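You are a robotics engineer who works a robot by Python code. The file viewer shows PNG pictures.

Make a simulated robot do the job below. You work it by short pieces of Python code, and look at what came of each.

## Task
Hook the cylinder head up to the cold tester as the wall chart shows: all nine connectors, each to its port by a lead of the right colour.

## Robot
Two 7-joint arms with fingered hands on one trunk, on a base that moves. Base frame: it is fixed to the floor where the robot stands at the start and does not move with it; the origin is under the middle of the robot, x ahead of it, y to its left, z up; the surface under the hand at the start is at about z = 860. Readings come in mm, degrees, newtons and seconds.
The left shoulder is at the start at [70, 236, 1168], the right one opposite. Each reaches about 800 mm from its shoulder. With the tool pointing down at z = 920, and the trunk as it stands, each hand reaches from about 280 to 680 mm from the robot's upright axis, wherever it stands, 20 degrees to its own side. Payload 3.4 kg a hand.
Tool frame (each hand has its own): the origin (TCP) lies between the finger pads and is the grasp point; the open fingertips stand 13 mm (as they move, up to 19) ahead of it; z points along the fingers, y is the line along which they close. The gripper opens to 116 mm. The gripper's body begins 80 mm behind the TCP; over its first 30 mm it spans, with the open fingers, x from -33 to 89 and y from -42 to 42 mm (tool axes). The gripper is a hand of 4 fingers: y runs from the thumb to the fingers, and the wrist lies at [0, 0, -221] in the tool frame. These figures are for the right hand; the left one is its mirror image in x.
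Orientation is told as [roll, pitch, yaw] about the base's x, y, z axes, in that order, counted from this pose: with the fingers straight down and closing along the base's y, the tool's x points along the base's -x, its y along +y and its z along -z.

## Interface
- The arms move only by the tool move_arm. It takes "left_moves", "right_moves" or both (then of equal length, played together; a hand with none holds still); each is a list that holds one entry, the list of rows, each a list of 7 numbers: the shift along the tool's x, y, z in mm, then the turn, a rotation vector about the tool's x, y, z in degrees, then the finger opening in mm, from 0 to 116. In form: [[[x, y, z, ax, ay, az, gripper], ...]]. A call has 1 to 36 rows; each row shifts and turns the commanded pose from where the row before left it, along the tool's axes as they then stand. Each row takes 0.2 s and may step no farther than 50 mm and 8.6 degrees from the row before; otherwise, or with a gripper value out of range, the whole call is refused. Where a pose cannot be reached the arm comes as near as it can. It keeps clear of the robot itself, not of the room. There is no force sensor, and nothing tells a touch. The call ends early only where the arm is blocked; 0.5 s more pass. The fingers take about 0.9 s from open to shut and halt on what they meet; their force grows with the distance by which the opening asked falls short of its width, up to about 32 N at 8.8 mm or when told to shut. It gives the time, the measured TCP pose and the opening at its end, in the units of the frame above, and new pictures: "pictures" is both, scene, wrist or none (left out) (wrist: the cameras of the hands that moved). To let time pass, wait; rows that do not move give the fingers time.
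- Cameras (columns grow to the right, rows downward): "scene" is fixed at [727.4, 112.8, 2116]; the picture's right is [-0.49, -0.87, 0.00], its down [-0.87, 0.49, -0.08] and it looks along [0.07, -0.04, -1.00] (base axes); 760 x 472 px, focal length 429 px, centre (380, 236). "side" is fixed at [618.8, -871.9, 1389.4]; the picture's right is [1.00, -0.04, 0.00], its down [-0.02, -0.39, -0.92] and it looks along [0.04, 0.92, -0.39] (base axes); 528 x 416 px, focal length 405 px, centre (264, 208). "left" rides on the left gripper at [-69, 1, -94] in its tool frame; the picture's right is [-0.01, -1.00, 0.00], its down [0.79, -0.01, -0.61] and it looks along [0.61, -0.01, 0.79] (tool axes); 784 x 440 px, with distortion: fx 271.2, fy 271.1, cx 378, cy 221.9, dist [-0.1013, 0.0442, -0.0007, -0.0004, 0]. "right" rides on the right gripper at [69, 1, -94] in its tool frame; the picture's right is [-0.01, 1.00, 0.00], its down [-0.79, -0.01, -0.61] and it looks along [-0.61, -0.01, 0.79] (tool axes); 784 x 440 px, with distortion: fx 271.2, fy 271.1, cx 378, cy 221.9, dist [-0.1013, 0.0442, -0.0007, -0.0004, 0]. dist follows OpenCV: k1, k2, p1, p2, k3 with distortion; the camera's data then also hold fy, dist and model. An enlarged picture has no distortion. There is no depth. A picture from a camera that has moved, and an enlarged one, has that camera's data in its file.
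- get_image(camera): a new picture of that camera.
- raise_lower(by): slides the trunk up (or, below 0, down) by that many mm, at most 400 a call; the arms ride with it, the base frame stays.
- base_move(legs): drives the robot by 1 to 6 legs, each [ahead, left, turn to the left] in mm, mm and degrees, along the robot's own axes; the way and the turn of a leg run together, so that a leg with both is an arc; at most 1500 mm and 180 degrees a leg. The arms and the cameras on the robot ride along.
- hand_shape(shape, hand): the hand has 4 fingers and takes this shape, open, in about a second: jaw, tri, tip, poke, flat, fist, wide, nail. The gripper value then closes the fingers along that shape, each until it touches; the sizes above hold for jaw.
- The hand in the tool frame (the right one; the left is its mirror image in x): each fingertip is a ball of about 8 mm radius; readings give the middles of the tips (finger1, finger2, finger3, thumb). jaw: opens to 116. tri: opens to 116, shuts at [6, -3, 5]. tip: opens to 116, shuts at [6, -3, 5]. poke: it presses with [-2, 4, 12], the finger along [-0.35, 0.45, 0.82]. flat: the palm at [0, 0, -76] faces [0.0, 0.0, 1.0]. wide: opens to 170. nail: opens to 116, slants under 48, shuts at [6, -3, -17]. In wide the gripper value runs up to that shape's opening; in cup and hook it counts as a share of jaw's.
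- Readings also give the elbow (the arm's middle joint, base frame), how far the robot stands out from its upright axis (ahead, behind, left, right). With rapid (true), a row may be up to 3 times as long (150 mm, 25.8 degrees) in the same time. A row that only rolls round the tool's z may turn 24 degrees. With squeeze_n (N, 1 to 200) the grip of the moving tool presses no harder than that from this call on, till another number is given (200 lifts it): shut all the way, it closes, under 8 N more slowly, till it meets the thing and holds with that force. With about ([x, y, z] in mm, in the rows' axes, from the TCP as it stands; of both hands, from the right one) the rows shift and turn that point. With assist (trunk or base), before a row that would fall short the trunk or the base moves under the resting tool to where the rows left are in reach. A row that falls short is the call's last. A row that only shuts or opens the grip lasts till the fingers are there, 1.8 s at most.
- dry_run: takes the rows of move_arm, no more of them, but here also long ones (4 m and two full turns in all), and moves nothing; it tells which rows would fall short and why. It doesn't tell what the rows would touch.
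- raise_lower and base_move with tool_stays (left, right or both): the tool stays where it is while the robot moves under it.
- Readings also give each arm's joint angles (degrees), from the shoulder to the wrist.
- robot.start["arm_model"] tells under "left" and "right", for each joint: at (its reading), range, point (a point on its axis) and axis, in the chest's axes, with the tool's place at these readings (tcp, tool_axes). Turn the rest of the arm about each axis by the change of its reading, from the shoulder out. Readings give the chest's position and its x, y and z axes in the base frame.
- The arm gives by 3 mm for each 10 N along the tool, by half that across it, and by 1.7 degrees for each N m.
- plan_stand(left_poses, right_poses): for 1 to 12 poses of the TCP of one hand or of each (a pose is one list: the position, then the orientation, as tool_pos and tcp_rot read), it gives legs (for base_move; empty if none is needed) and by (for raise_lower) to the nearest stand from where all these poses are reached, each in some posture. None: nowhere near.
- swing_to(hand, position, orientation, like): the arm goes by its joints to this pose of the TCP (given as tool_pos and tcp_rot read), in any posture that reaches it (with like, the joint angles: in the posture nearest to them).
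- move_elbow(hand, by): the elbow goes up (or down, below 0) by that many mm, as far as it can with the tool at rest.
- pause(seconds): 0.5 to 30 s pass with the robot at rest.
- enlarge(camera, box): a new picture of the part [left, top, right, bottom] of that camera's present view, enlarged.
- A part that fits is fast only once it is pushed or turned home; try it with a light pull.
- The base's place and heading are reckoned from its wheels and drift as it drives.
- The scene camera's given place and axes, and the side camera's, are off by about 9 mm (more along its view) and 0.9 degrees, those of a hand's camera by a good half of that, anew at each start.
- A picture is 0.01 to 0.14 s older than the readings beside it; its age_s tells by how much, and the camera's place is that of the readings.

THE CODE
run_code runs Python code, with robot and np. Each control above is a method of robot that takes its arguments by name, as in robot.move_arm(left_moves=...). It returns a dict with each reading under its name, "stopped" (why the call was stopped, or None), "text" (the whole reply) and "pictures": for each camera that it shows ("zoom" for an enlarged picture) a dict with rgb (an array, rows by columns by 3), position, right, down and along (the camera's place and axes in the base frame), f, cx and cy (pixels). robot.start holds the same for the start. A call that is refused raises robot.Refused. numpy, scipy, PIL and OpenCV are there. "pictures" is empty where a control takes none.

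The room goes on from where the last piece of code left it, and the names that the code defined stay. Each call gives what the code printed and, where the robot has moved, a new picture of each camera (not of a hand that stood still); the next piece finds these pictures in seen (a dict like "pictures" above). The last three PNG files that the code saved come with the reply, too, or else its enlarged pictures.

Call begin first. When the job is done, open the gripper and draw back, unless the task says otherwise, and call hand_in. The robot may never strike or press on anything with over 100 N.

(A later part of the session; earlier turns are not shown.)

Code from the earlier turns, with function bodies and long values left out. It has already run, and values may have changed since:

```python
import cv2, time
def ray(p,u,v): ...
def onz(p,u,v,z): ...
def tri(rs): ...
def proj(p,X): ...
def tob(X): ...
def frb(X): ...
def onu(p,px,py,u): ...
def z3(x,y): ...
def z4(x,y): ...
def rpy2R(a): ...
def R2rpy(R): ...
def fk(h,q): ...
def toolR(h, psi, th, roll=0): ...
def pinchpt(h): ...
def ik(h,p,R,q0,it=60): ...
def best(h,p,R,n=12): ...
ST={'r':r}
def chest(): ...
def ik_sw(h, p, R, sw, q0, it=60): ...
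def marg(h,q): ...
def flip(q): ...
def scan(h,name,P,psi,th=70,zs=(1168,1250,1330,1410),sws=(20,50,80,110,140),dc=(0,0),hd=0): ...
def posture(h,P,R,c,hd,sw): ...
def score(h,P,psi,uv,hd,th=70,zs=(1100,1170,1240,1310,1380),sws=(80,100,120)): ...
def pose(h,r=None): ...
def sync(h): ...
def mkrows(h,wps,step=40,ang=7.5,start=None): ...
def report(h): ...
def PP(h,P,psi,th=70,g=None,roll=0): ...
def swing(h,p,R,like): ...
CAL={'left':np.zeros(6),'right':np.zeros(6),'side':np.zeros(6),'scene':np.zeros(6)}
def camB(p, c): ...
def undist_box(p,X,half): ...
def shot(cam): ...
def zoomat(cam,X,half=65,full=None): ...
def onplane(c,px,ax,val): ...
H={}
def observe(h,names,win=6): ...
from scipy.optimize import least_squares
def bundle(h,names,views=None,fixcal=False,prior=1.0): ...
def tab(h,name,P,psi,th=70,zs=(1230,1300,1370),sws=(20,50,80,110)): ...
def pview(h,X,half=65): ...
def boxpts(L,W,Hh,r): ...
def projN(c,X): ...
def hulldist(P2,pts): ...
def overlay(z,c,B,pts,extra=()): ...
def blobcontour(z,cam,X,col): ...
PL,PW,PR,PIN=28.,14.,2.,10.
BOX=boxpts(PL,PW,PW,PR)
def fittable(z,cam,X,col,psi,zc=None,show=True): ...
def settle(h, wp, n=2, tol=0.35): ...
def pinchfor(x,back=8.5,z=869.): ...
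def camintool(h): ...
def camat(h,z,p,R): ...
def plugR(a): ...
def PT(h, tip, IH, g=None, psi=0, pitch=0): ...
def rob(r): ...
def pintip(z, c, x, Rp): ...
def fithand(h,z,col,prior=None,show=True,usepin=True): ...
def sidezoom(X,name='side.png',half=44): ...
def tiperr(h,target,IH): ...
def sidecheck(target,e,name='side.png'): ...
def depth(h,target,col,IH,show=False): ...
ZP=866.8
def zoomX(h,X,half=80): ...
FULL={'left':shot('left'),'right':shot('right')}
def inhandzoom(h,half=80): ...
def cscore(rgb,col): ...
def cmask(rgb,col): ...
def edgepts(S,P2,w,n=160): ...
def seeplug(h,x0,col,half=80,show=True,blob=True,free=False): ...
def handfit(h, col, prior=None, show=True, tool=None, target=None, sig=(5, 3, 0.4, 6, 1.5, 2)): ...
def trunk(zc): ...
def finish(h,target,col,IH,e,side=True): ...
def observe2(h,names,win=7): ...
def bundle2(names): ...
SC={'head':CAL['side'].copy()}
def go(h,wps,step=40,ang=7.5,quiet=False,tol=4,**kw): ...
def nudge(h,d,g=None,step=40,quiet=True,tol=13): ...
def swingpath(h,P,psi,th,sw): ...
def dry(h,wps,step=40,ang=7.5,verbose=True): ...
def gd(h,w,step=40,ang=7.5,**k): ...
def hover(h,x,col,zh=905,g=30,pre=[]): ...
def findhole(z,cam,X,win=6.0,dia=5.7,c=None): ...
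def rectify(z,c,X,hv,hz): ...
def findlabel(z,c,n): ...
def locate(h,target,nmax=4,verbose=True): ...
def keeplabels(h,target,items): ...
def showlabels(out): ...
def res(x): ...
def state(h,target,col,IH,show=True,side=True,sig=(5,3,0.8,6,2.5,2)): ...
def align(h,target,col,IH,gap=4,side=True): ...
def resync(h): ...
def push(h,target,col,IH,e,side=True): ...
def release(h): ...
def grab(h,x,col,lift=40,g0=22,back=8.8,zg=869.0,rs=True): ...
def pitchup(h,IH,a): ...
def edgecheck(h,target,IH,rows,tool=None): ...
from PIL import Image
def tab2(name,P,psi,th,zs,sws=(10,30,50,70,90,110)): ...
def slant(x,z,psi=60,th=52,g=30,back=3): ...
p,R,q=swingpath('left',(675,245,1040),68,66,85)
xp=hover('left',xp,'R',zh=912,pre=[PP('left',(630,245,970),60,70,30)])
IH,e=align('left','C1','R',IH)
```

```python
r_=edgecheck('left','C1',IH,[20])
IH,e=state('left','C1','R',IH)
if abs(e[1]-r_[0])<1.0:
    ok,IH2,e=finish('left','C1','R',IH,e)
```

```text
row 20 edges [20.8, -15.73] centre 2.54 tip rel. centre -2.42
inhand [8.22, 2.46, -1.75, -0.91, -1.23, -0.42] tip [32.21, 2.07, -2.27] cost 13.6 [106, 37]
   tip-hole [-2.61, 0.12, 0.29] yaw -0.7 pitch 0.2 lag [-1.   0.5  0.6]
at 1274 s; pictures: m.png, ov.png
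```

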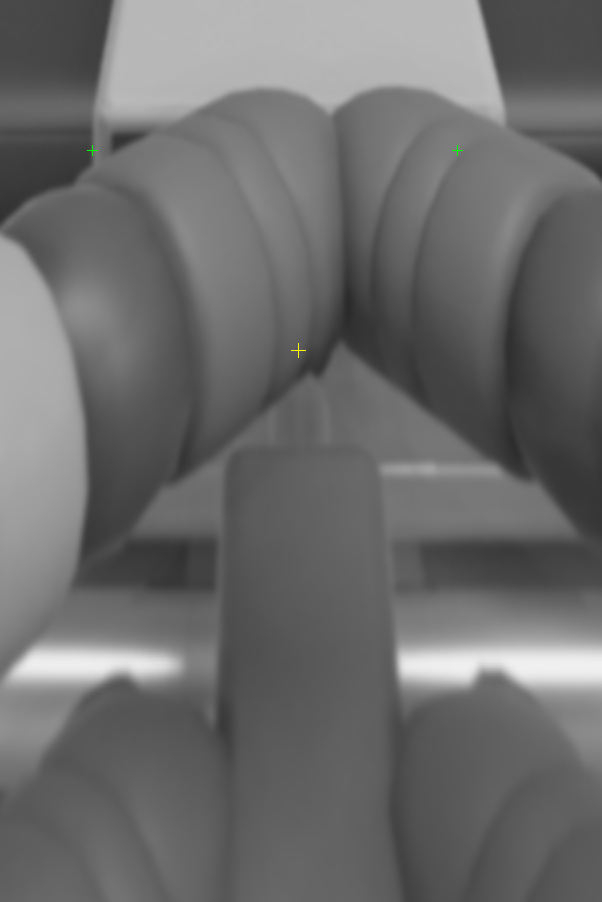

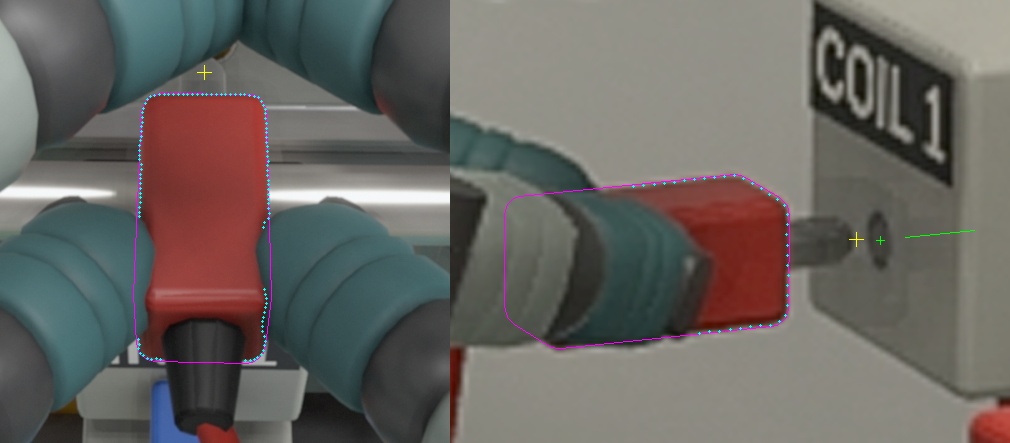

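```python
ok,IH2,e=finish('left','C1','R',IH,e)
```

```text
inhand [8.05, 2.33, -2.2, -1.4, -3.19, -0.76] tip [32.01, 1.74, -3.54] cost 13.0 [106, 36]
   tip-hole [1.64, -0.06, -0.09] yaw -1.2 pitch -1.8 lag [ 0.7  0.3 -0.5]
inhand [7.45, 2.35, -1.77, -1.58, -3.42, -0.96] tip [31.4, 1.69, -3.2] cost 15.1 [104, 35]
   tip-hole [4.39, -0.25, -0.25] yaw -1.4 pitch -2.2 lag [3.2 0.4 0.2]
inhand [7.07, 2.35, -1.6, -1.7, -4.81, -1.01] tip [30.98, 1.64, -3.61] cost 15.6 [104, 35]
   tip-hole [5.69, -0.3, -0.57] yaw -1.5 pitch -3.7 lag [5.5 0.4 0.2]
inhand [7.38, 2.38, -1.84, -0.92, -3.17, -0.58] tip [31.34, 2.0, -3.17] cost 14.9 [103, 34]
   tip-hole [10.08, -0.03, -0.4] yaw -0.7 pitch -2.0 lag [3.9 0.5 0.7]
inhand [8.52, 2.34, -2.08, -0.57, -2.73, -0.2] tip [32.49, 2.1, -3.22] cost 14.8 [100, 36]
   tip-hole [10.07, 0.08, -0.27] yaw -0.3 pitch -1.1 lag [-2.3  0.5  0.4]
HOME
left pinch [ 741.8  134.2 1120.4] err [ 0.5 -0.1  1.2] rot [ 0.   0.1 -0. ] w 25.7 q [  50.  100.  -88.  119.  -48.  -27. -135.] elb [ 296.  203. 1397.] zc 1382.6
at 1293 s; pictures: scene, left, side, ov.png
```

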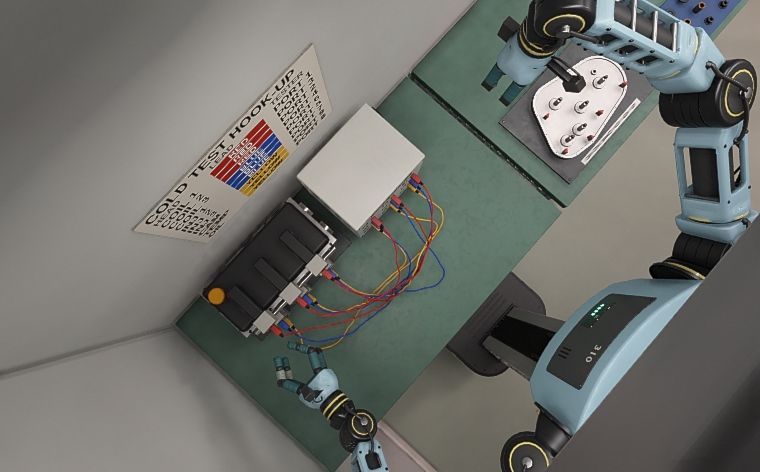

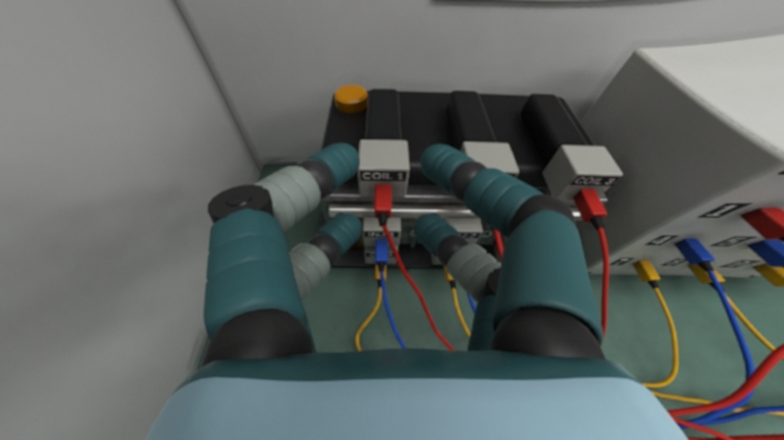

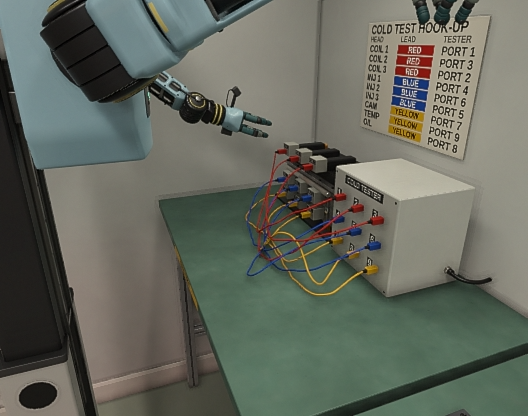

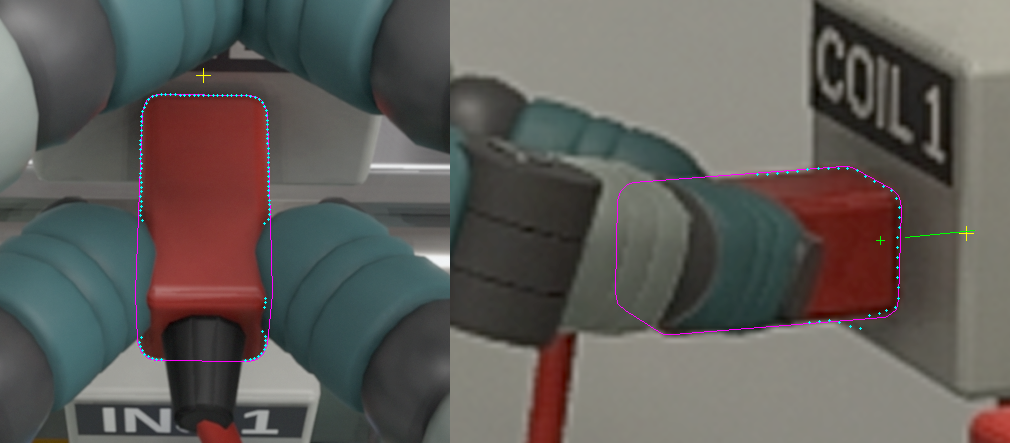

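```python
COL={'C1':'R','C2':'R','C3':'R','I1':'B','I2':'B','I3':'B','CAM':'Y','TEMP':'Y','OIL':'Y','P1':'R','P2':'R','P3':'R','P4':'B','P5':'B','P6':'B','P7':'Y','P8':'Y','P9':'Y'}
def seat(n):
    CAL['side']=SC['tester' if n[0]=='P' else 'head']
    zs=sidezoom(H[n],None);c=camB(zs,CAL['side']);s=c['f']/((H[n]-c['position'])@c['along']);S=cscore(zs['rgb'],COL[n])
    def Bx(x):
        Rp=plugR([0,x[2],x[3]]);return BOX@Rp.T+H[n]+[-x[0],0,x[1]]-Rp[:,0]*PL/2
    x=np.zeros(4)
    for w,sg in [(3,0.6),(1.5,0.3),(0.8,0.15)]:
        pts=edgepts(S,projN(c,Bx(x)),w*s,120)
        x=least_squares(lambda x:np.r_[rob((hulldist(projN(c,Bx(x)),pts)/s+0.06)/sg)*np.sqrt(30/len(pts)),x[1]/1,x[2]/3,x[3]/15],x).x
    k=8/s;pc=proj(c,H[n]);x0,y0=pc[0]-270/k,pc[1]-130/k
    big=cv2.warpAffine((np.clip((zs['rgb']/255.)**0.75,0,1)*255).astype(np.uint8),np.array([[k,0,-k*x0+(k-1)/2],[0,k,-k*y0+(k-1)/2]],float),(350,270),flags=cv2.INTER_CUBIC)
    cv2.putText(big,'%s gap %.2f'%(n,x[0]),(5,262),0,0.7,(255,255,255),2)
    print(n,x.round(2).tolist(),len(pts));return big
for nm,names in [('a.png',['C1','C2','C3','I1','I2','I3','CAM','TEMP','OIL']),('b.png',['P%d'%i for i in range(1,10)])]:
    ims=[seat(n) for n in names]
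    Image.fromarray(np.concatenate([np.concatenate(ims[i:i+3],1) for i in (0,3,6)],0)).save(nm)
z=robot.enlarge(camera='side',box=[350,15,500,165])['pictures']['zoom'];Image.fromarray(z['rgb']).save('c.png')
```

```text
C1 [0.09, 0.03, -0.33, -0.98] 109
C2 [-0.08, -0.29, 0.73, -0.42] 108
C3 [-0.22, -0.38, 1.2, -0.34] 107
I1 [-0.37, -0.01, -0.11, -0.93] 89
I2 [-0.46, -0.06, -0.11, -2.15] 107
I3 [-0.31, -0.03, -0.14, -2.66] 107
CAM [-0.52, 0.58, -0.71, -2.82] 62
TEMP [0.19, 0.03, -0.64, 0.06] 47
OIL [-0.16, -0.15, 0.6, -0.54] 70
P1 [0.09, -0.17, 2.42, -2.1] 107
P2 [-0.0, -0.3, 3.03, -2.59] 107
P3 [0.09, -0.01, -0.47, -1.69] 107
P4 [0.0, -0.11, 0.39, -2.07] 92
P5 [-0.19, -0.3, 0.58, -0.91] 106
P6 [0.08, -0.12, -0.12, -1.88] 106
P7 [-0.11, 0.11, 0.27, -3.16] 110
P8 [-0.37, -0.08, 1.1, -4.85] 99
P9 [-0.39, -0.09, -0.07, -6.29] 108
at 1293 s; pictures: a.png, b.png, c.png
```

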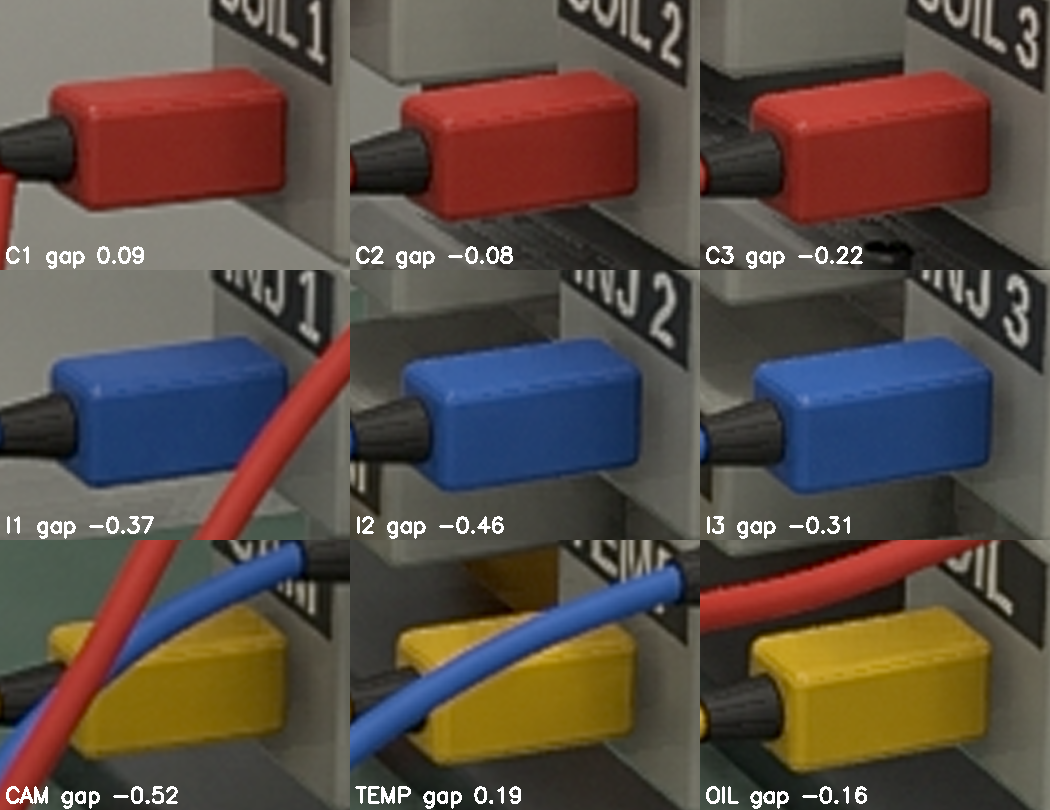

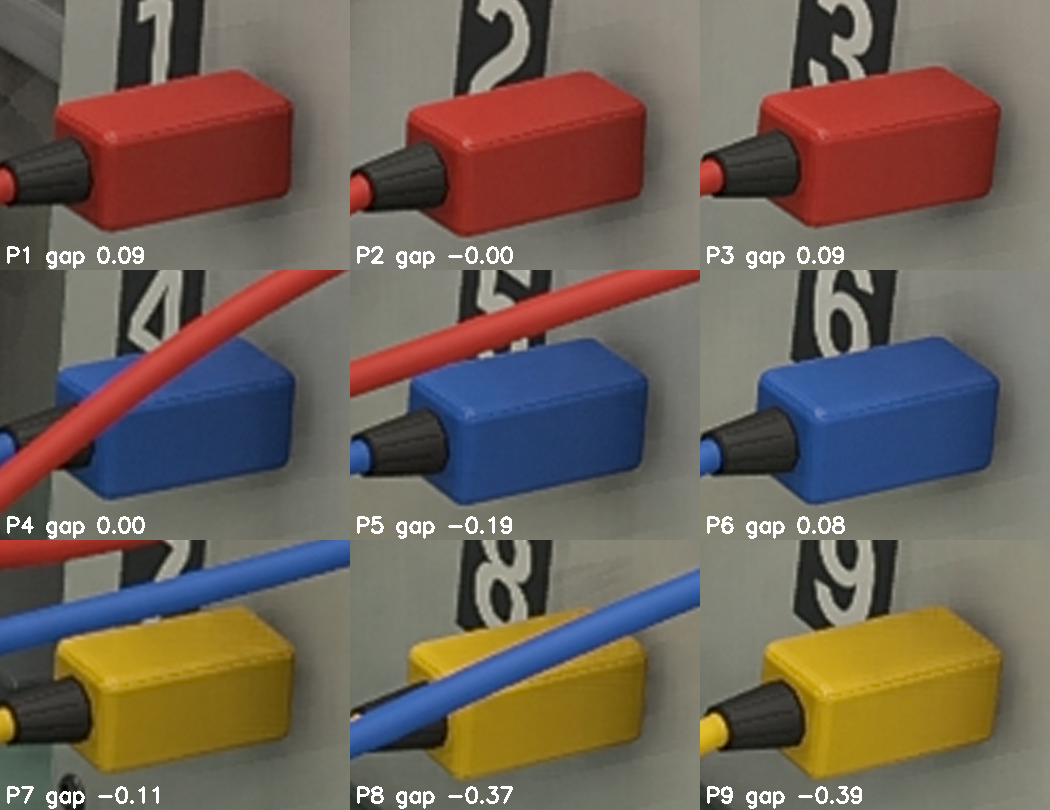

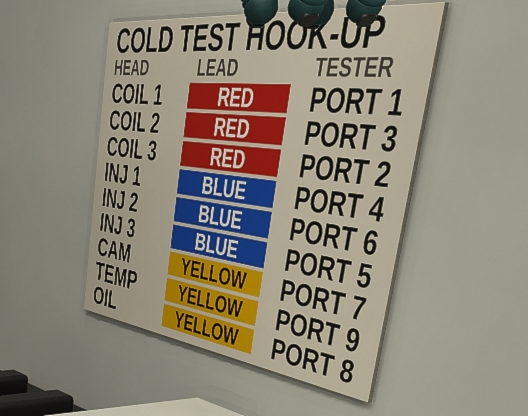

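```python
gd('left',[PP('left',(760,70,1160),0,62,60),PP('left',(815,-5,1150),0,45,80)],step=25)
p,R=pose('left');ims=[]
for n in ['C2','I2','TEMP','C3','I3','OIL']:
    c0=camat('left',FULL['left'],p,R);b=undist_box(c0,H[n]+[-8,0,0],65)
    z=robot.enlarge(camera='left',box=b)['pictures']['zoom'];c=camat('left',z,p,R);pc=proj(c,H[n]+[-6,0,0]);s=c['f']/((H[n]-c['position'])@c['along']);k=10/s
    x0,y0=pc[0]-175/k,pc[1]-175/k
    big=cv2.warpAffine((np.clip((z['rgb']/255.)**0.7,0,1)*255).astype(np.uint8),np.array([[k,0,-k*x0+(k-1)/2],[0,k,-k*y0+(k-1)/2]],float),(350,350),flags=cv2.INTER_CUBIC)
    cv2.putText(big,n,(5,340),0,0.7,(255,255,255),2);ims.append(big)
Image.fromarray(np.concatenate([np.concatenate(ims[i:i+3],1) for i in (0,3)],0)).save('a.png');print(c['position'])
```

```text
left pinch [ 815.7   -4.8 1151.6] err [0.6 0.2 1.6] rot [-0.1 -0.2 -0.2] w 80.2 q [ -38.  141.   10.  114.   38.  -23. -164.] elb [ 466.   97. 1536.] zc 1382.5 
[ 803.2    1.3 1289.8]
at 1295 s; pictures: scene, left, side, a.png
```

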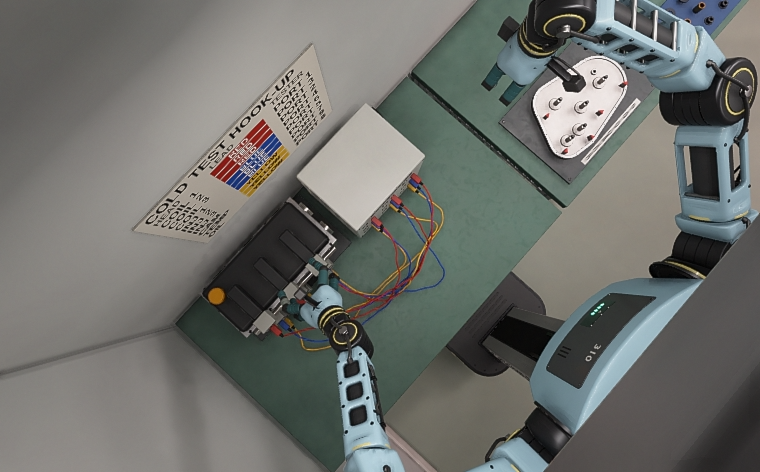

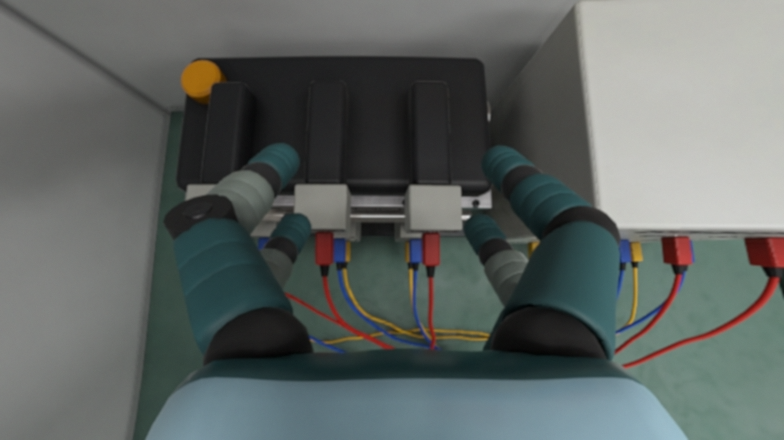

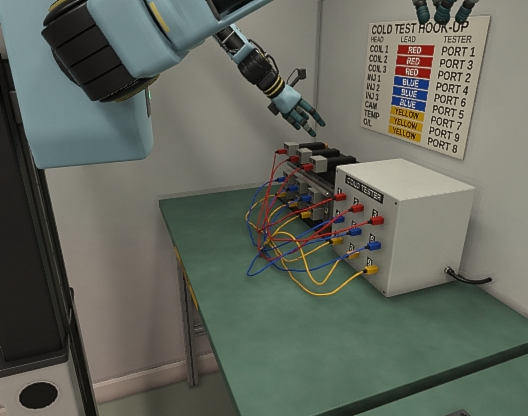

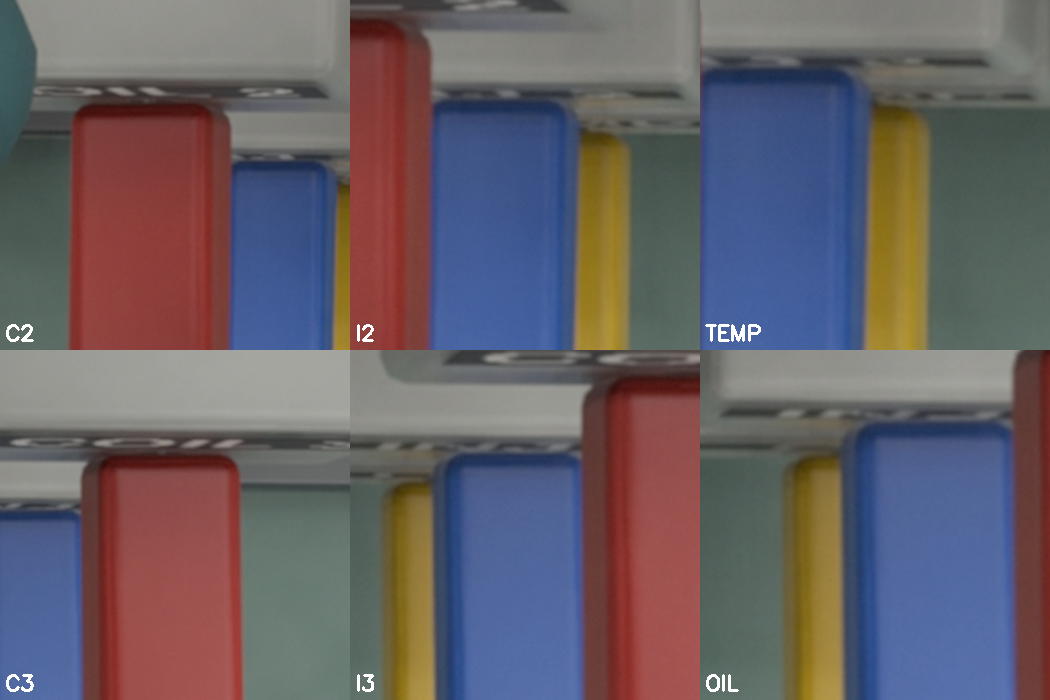

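```python
gd('left',[PP('left',(770,60,1165),0,60,80),PP('left',(730,140,1190),12,66,80),PP('left',(690,210,1220),25,68,80)],step=25)
ST['r']=robot.move_arm(right_moves=[[[0,0,0,0,0,0,70],[0,0,0,0,0,0,70]]])
ST['r']=robot.pause(seconds=3)
z=robot.enlarge(camera='scene',box=[255,165,465,365])['pictures']['zoom'];Image.fromarray(z['rgb']).resize((z['rgb'].shape[1]*3//2,z['rgb'].shape[0]*3//2),Image.BICUBIC).save('a.png')
z=robot.enlarge(camera='scene',box=[340,220,455,320])['pictures']['zoom'];Image.fromarray(z['rgb']).resize((z['rgb'].shape[1]*3//2,z['rgb'].shape[0]*3//2),Image.BICUBIC).save('b.png')
z=robot.enlarge(camera='side',box=[235,140,395,305])['pictures']['zoom'];Image.fromarray(z['rgb']).resize((z['rgb'].shape[1]*2,z['rgb'].shape[0]*2),Image.BICUBIC).save('c.png')
```

```text
left pinch [ 689.8  210.3 1220.7] err [-0.2  0.2  0.7] rot [ 0.2 -0.  -0.2] w 80.2 q [  14.  130.  -50.  134.  -11.  -40. -132.] elb [ 290.  151. 1541.] zc 1380.3
at 1303 s; pictures: scene, right, left, side, a.png, b.png, c.png
```

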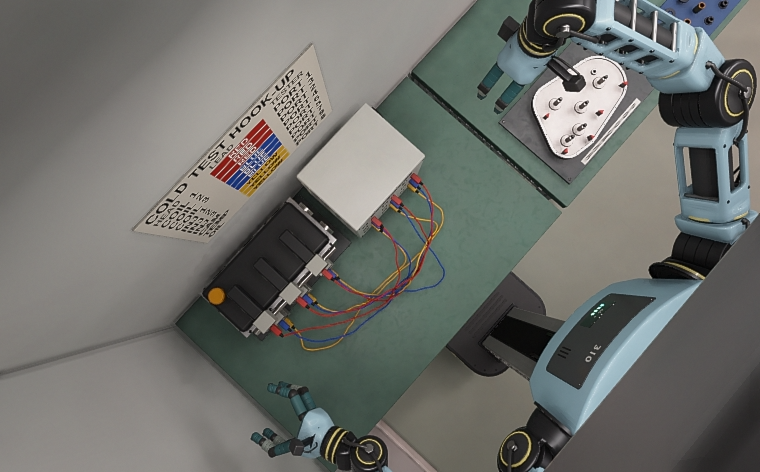

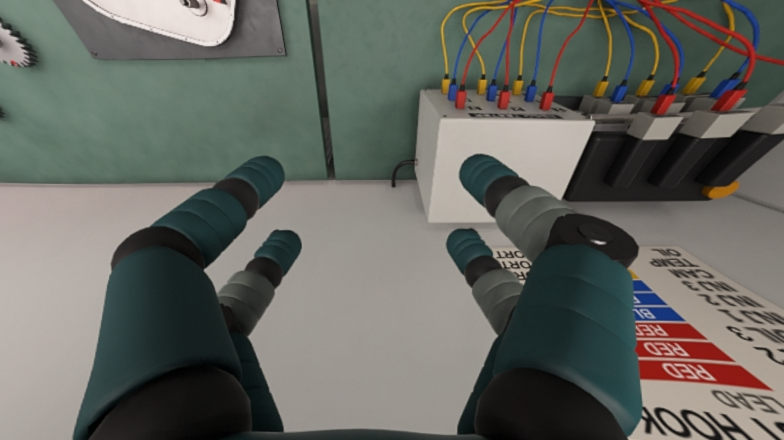

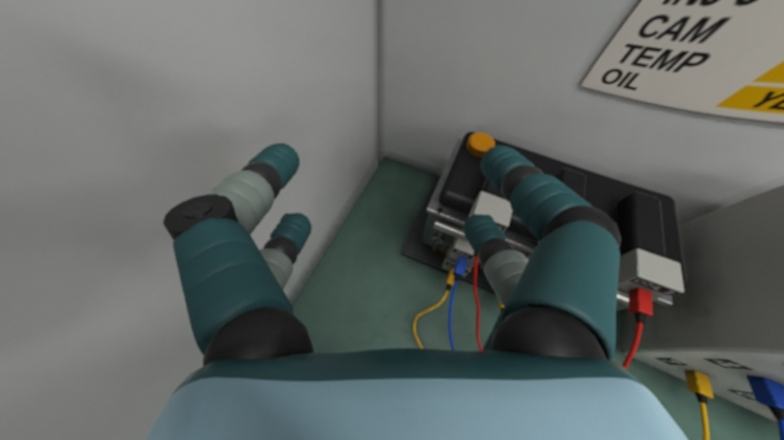

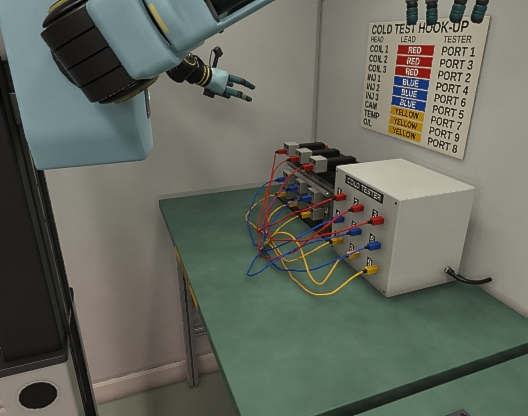

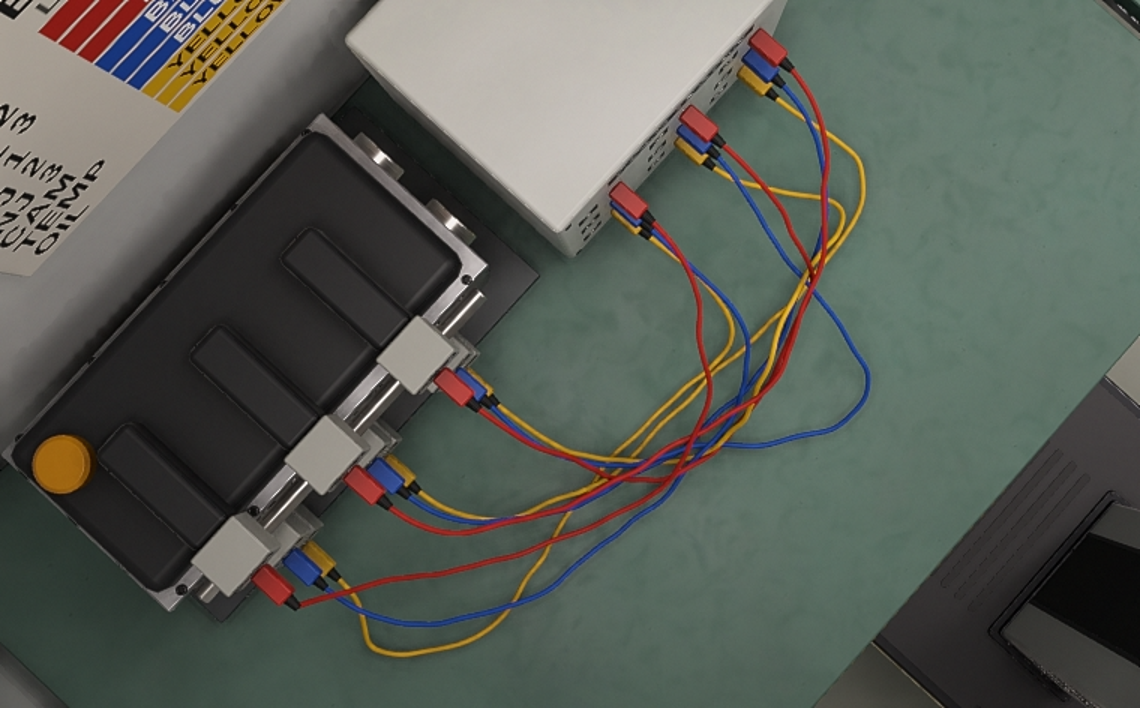

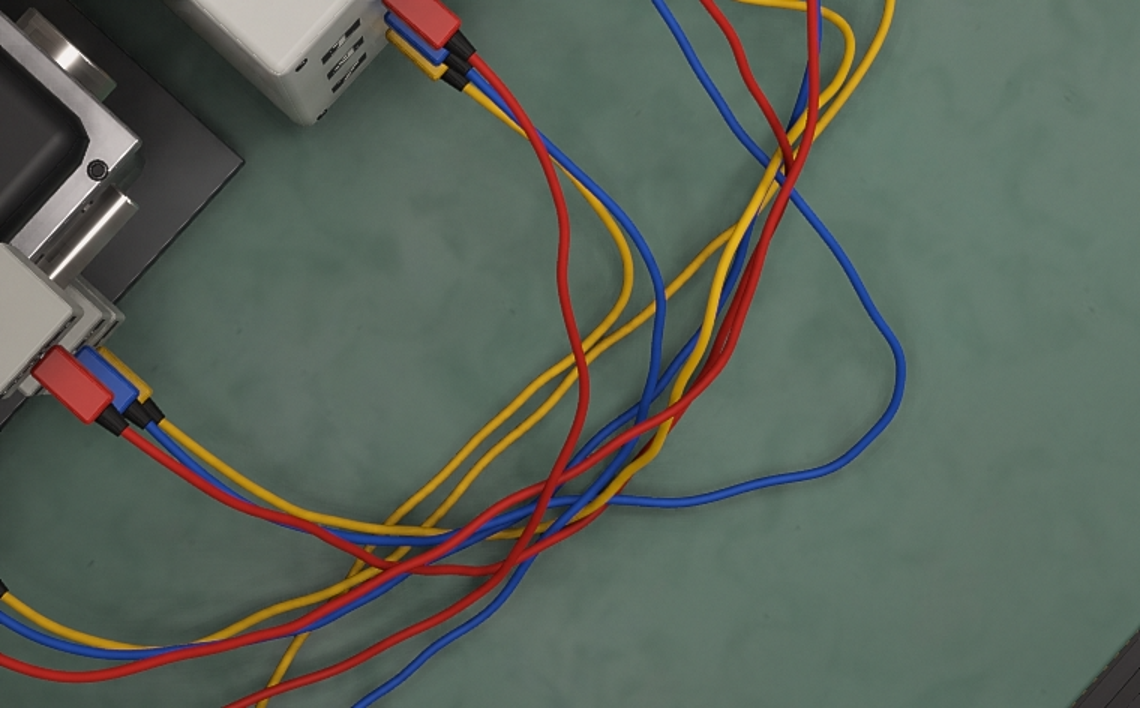

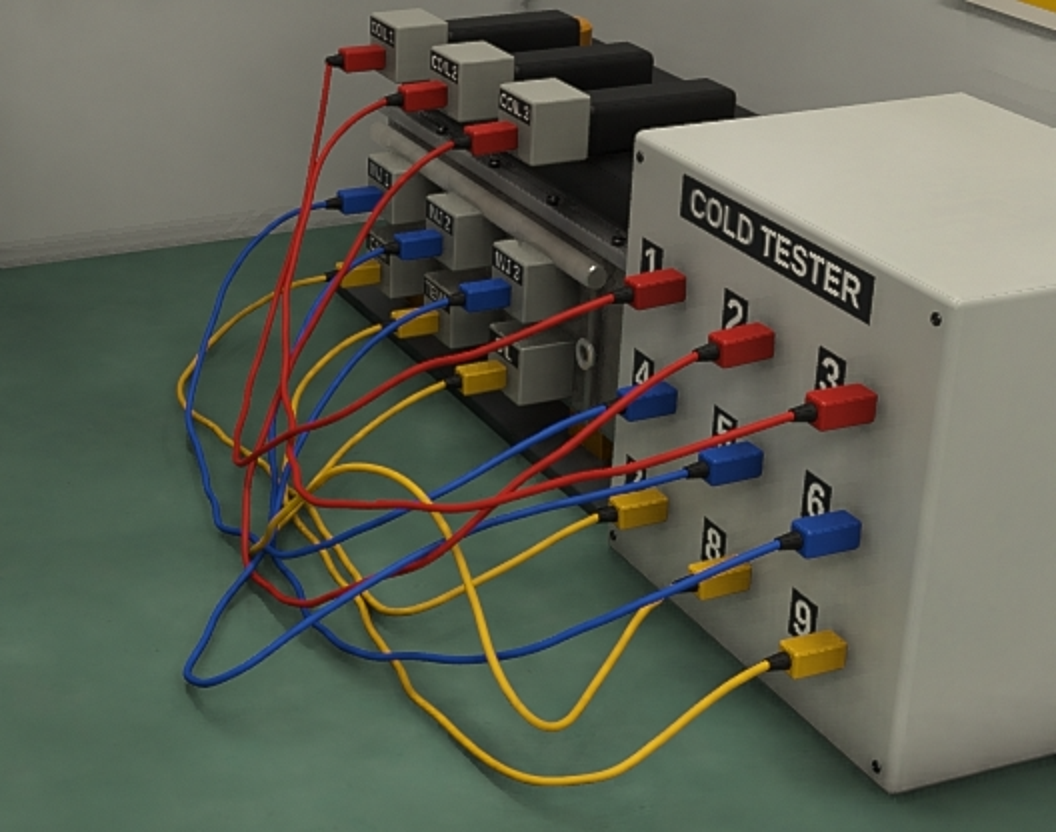

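```python
ims=[]
for n in ['C1','I1','P2','P8']:
    CAL['side']=SC['tester' if n[0]=='P' else 'head']
    zs=sidezoom(H[n]+[-40,0,-10],None,22);ims.append(cv2.resize(zs['rgb'],(528,416)))
Image.fromarray(np.concatenate([np.concatenate(ims[:2],1),np.concatenate(ims[2:],1)],0)).save('a.png')
z=robot.enlarge(camera='scene',box=[255,305,325,355])['pictures']['zoom'];Image.fromarray(z['rgb']).save('b.png')
```

```text
at 1303 s; pictures: a.png, b.png
```

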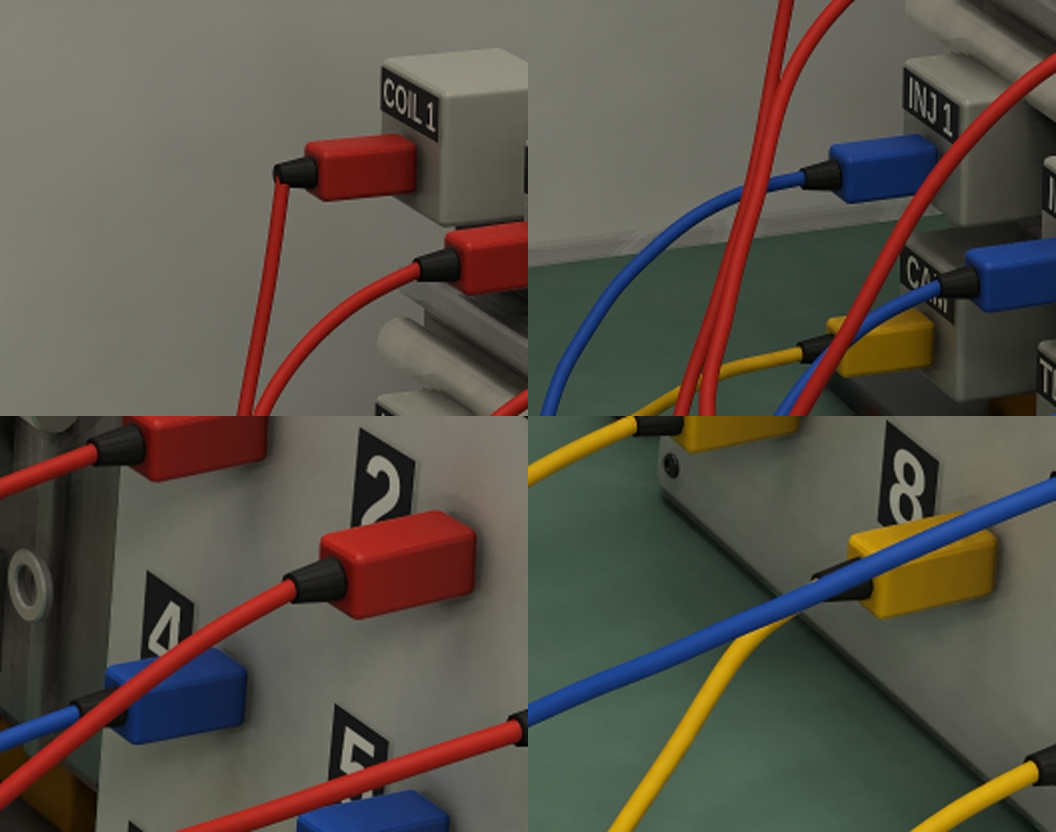

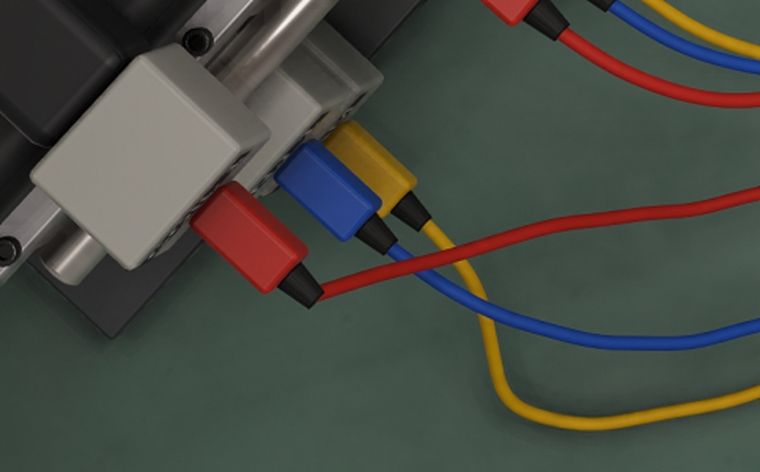

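```python
ST['r']=robot.pause(seconds=20)
for nm,names in [('a.png',['C1','C2','C3','I1','I2','I3','CAM','TEMP','OIL']),('b.png',['P%d'%i for i in range(1,10)])]:
    ims=[seat(n) for n in names]
    Image.fromarray(np.concatenate([np.concatenate(ims[i:i+3],1) for i in (0,3,6)],0)).save(nm)
print(ST['r']['left_gripper_width'],ST['r']['right_gripper_width'])
```

```text
C1 [0.07, 0.02, -0.35, -1.0] 108
C2 [-0.06, -0.3, 0.75, -0.54] 107
C3 [-0.24, -0.37, 1.21, -0.38] 107
I1 [-0.38, 0.0, -0.08, -0.92] 89
I2 [-0.46, -0.04, -0.07, -2.09] 107
I3 [-0.33, 0.0, -0.01, -2.71] 106
CAM [-0.57, 0.56, -0.79, -2.89] 64
TEMP [0.24, -0.05, -0.86, 0.14] 48
OIL [-0.2, -0.13, 0.64, -0.65] 71
P1 [0.1, -0.17, 2.43, -2.15] 107
P2 [0.0, -0.3, 3.02, -2.52] 107
P3 [0.1, -0.01, -0.48, -1.6] 107
P4 [0.01, -0.11, 0.39, -1.94] 92
P5 [-0.18, -0.3, 0.61, -1.14] 106
P6 [0.07, -0.11, -0.12, -1.83] 106
P7 [-0.15, 0.13, 0.34, -3.19] 108
P8 [-0.38, -0.09, 1.07, -4.85] 100
P9 [-0.39, -0.08, -0.06, -6.23] 108
80.2 70.2
at 1323 s; pictures: scene, side, a.png, b.png
```

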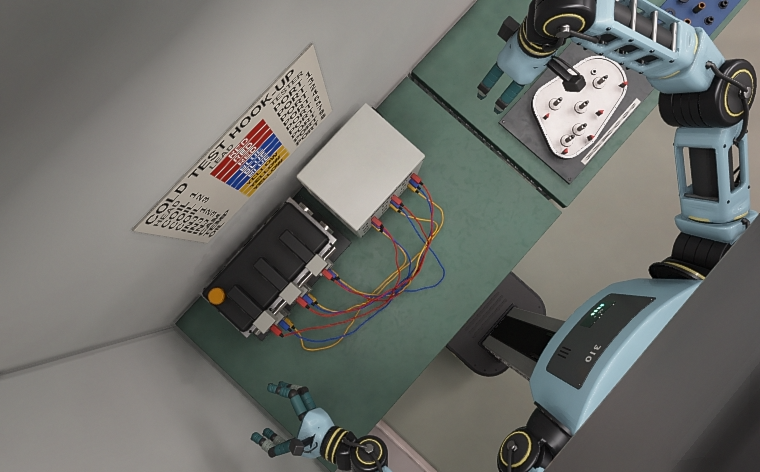

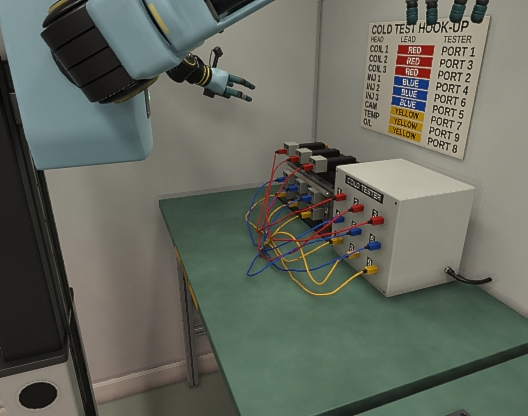

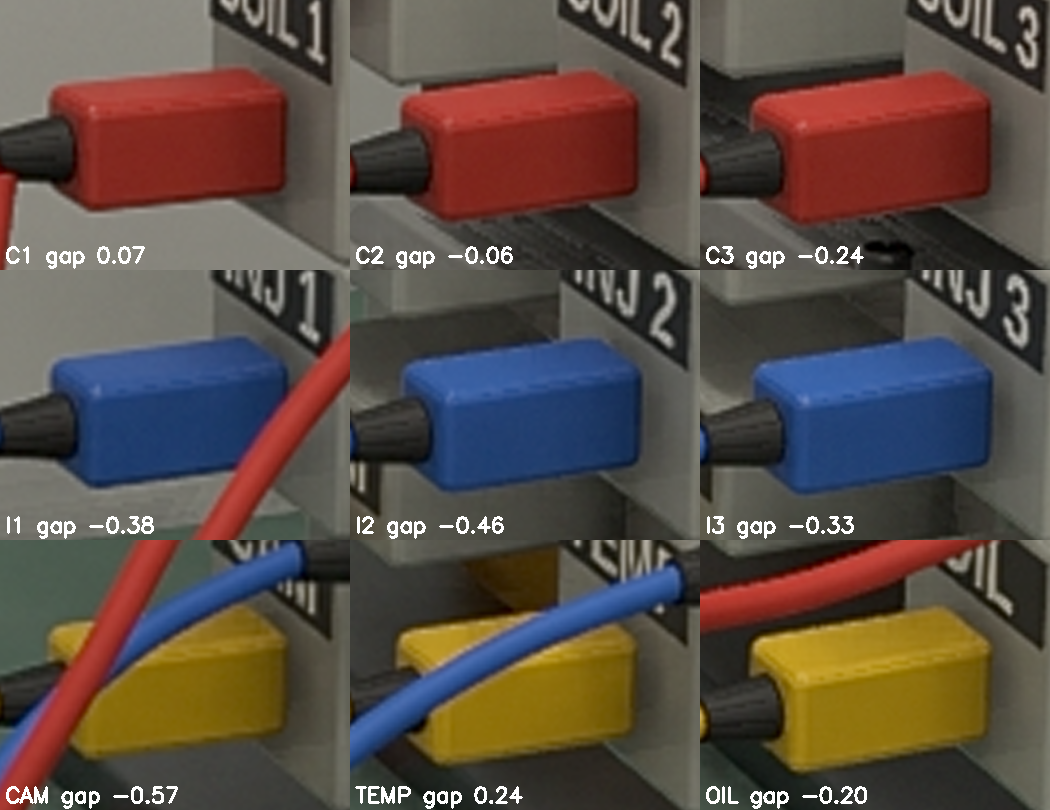

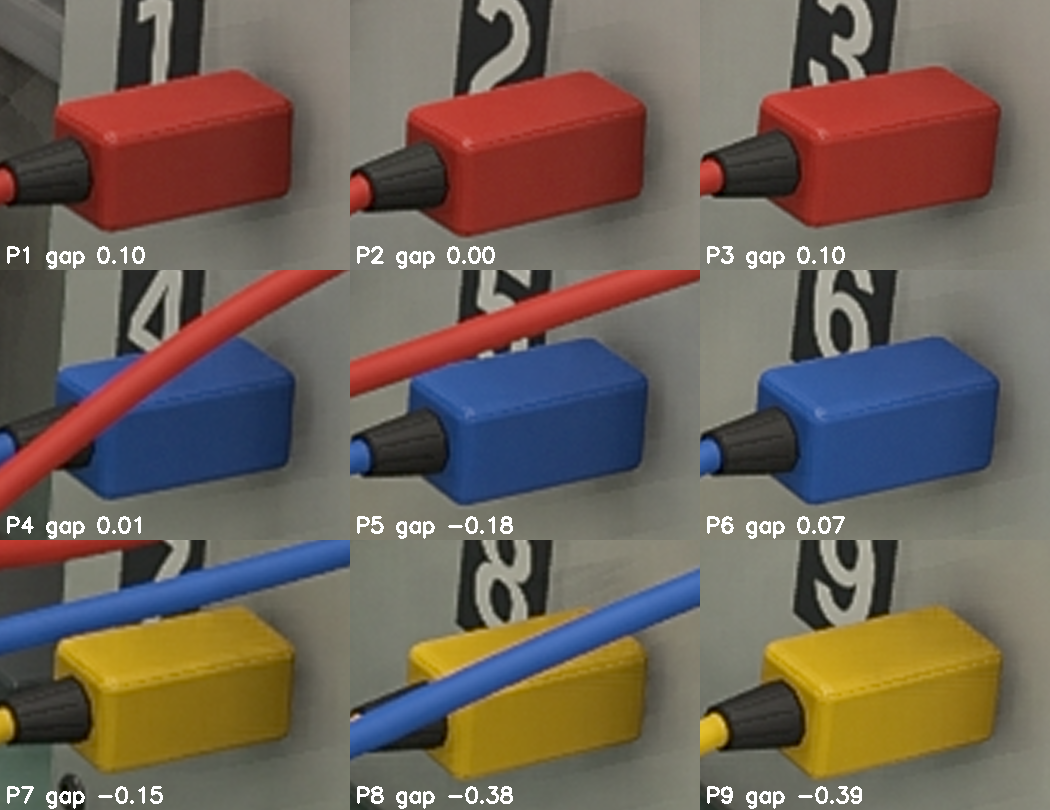

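Request:
hand_in()

```text
Handed in.
```

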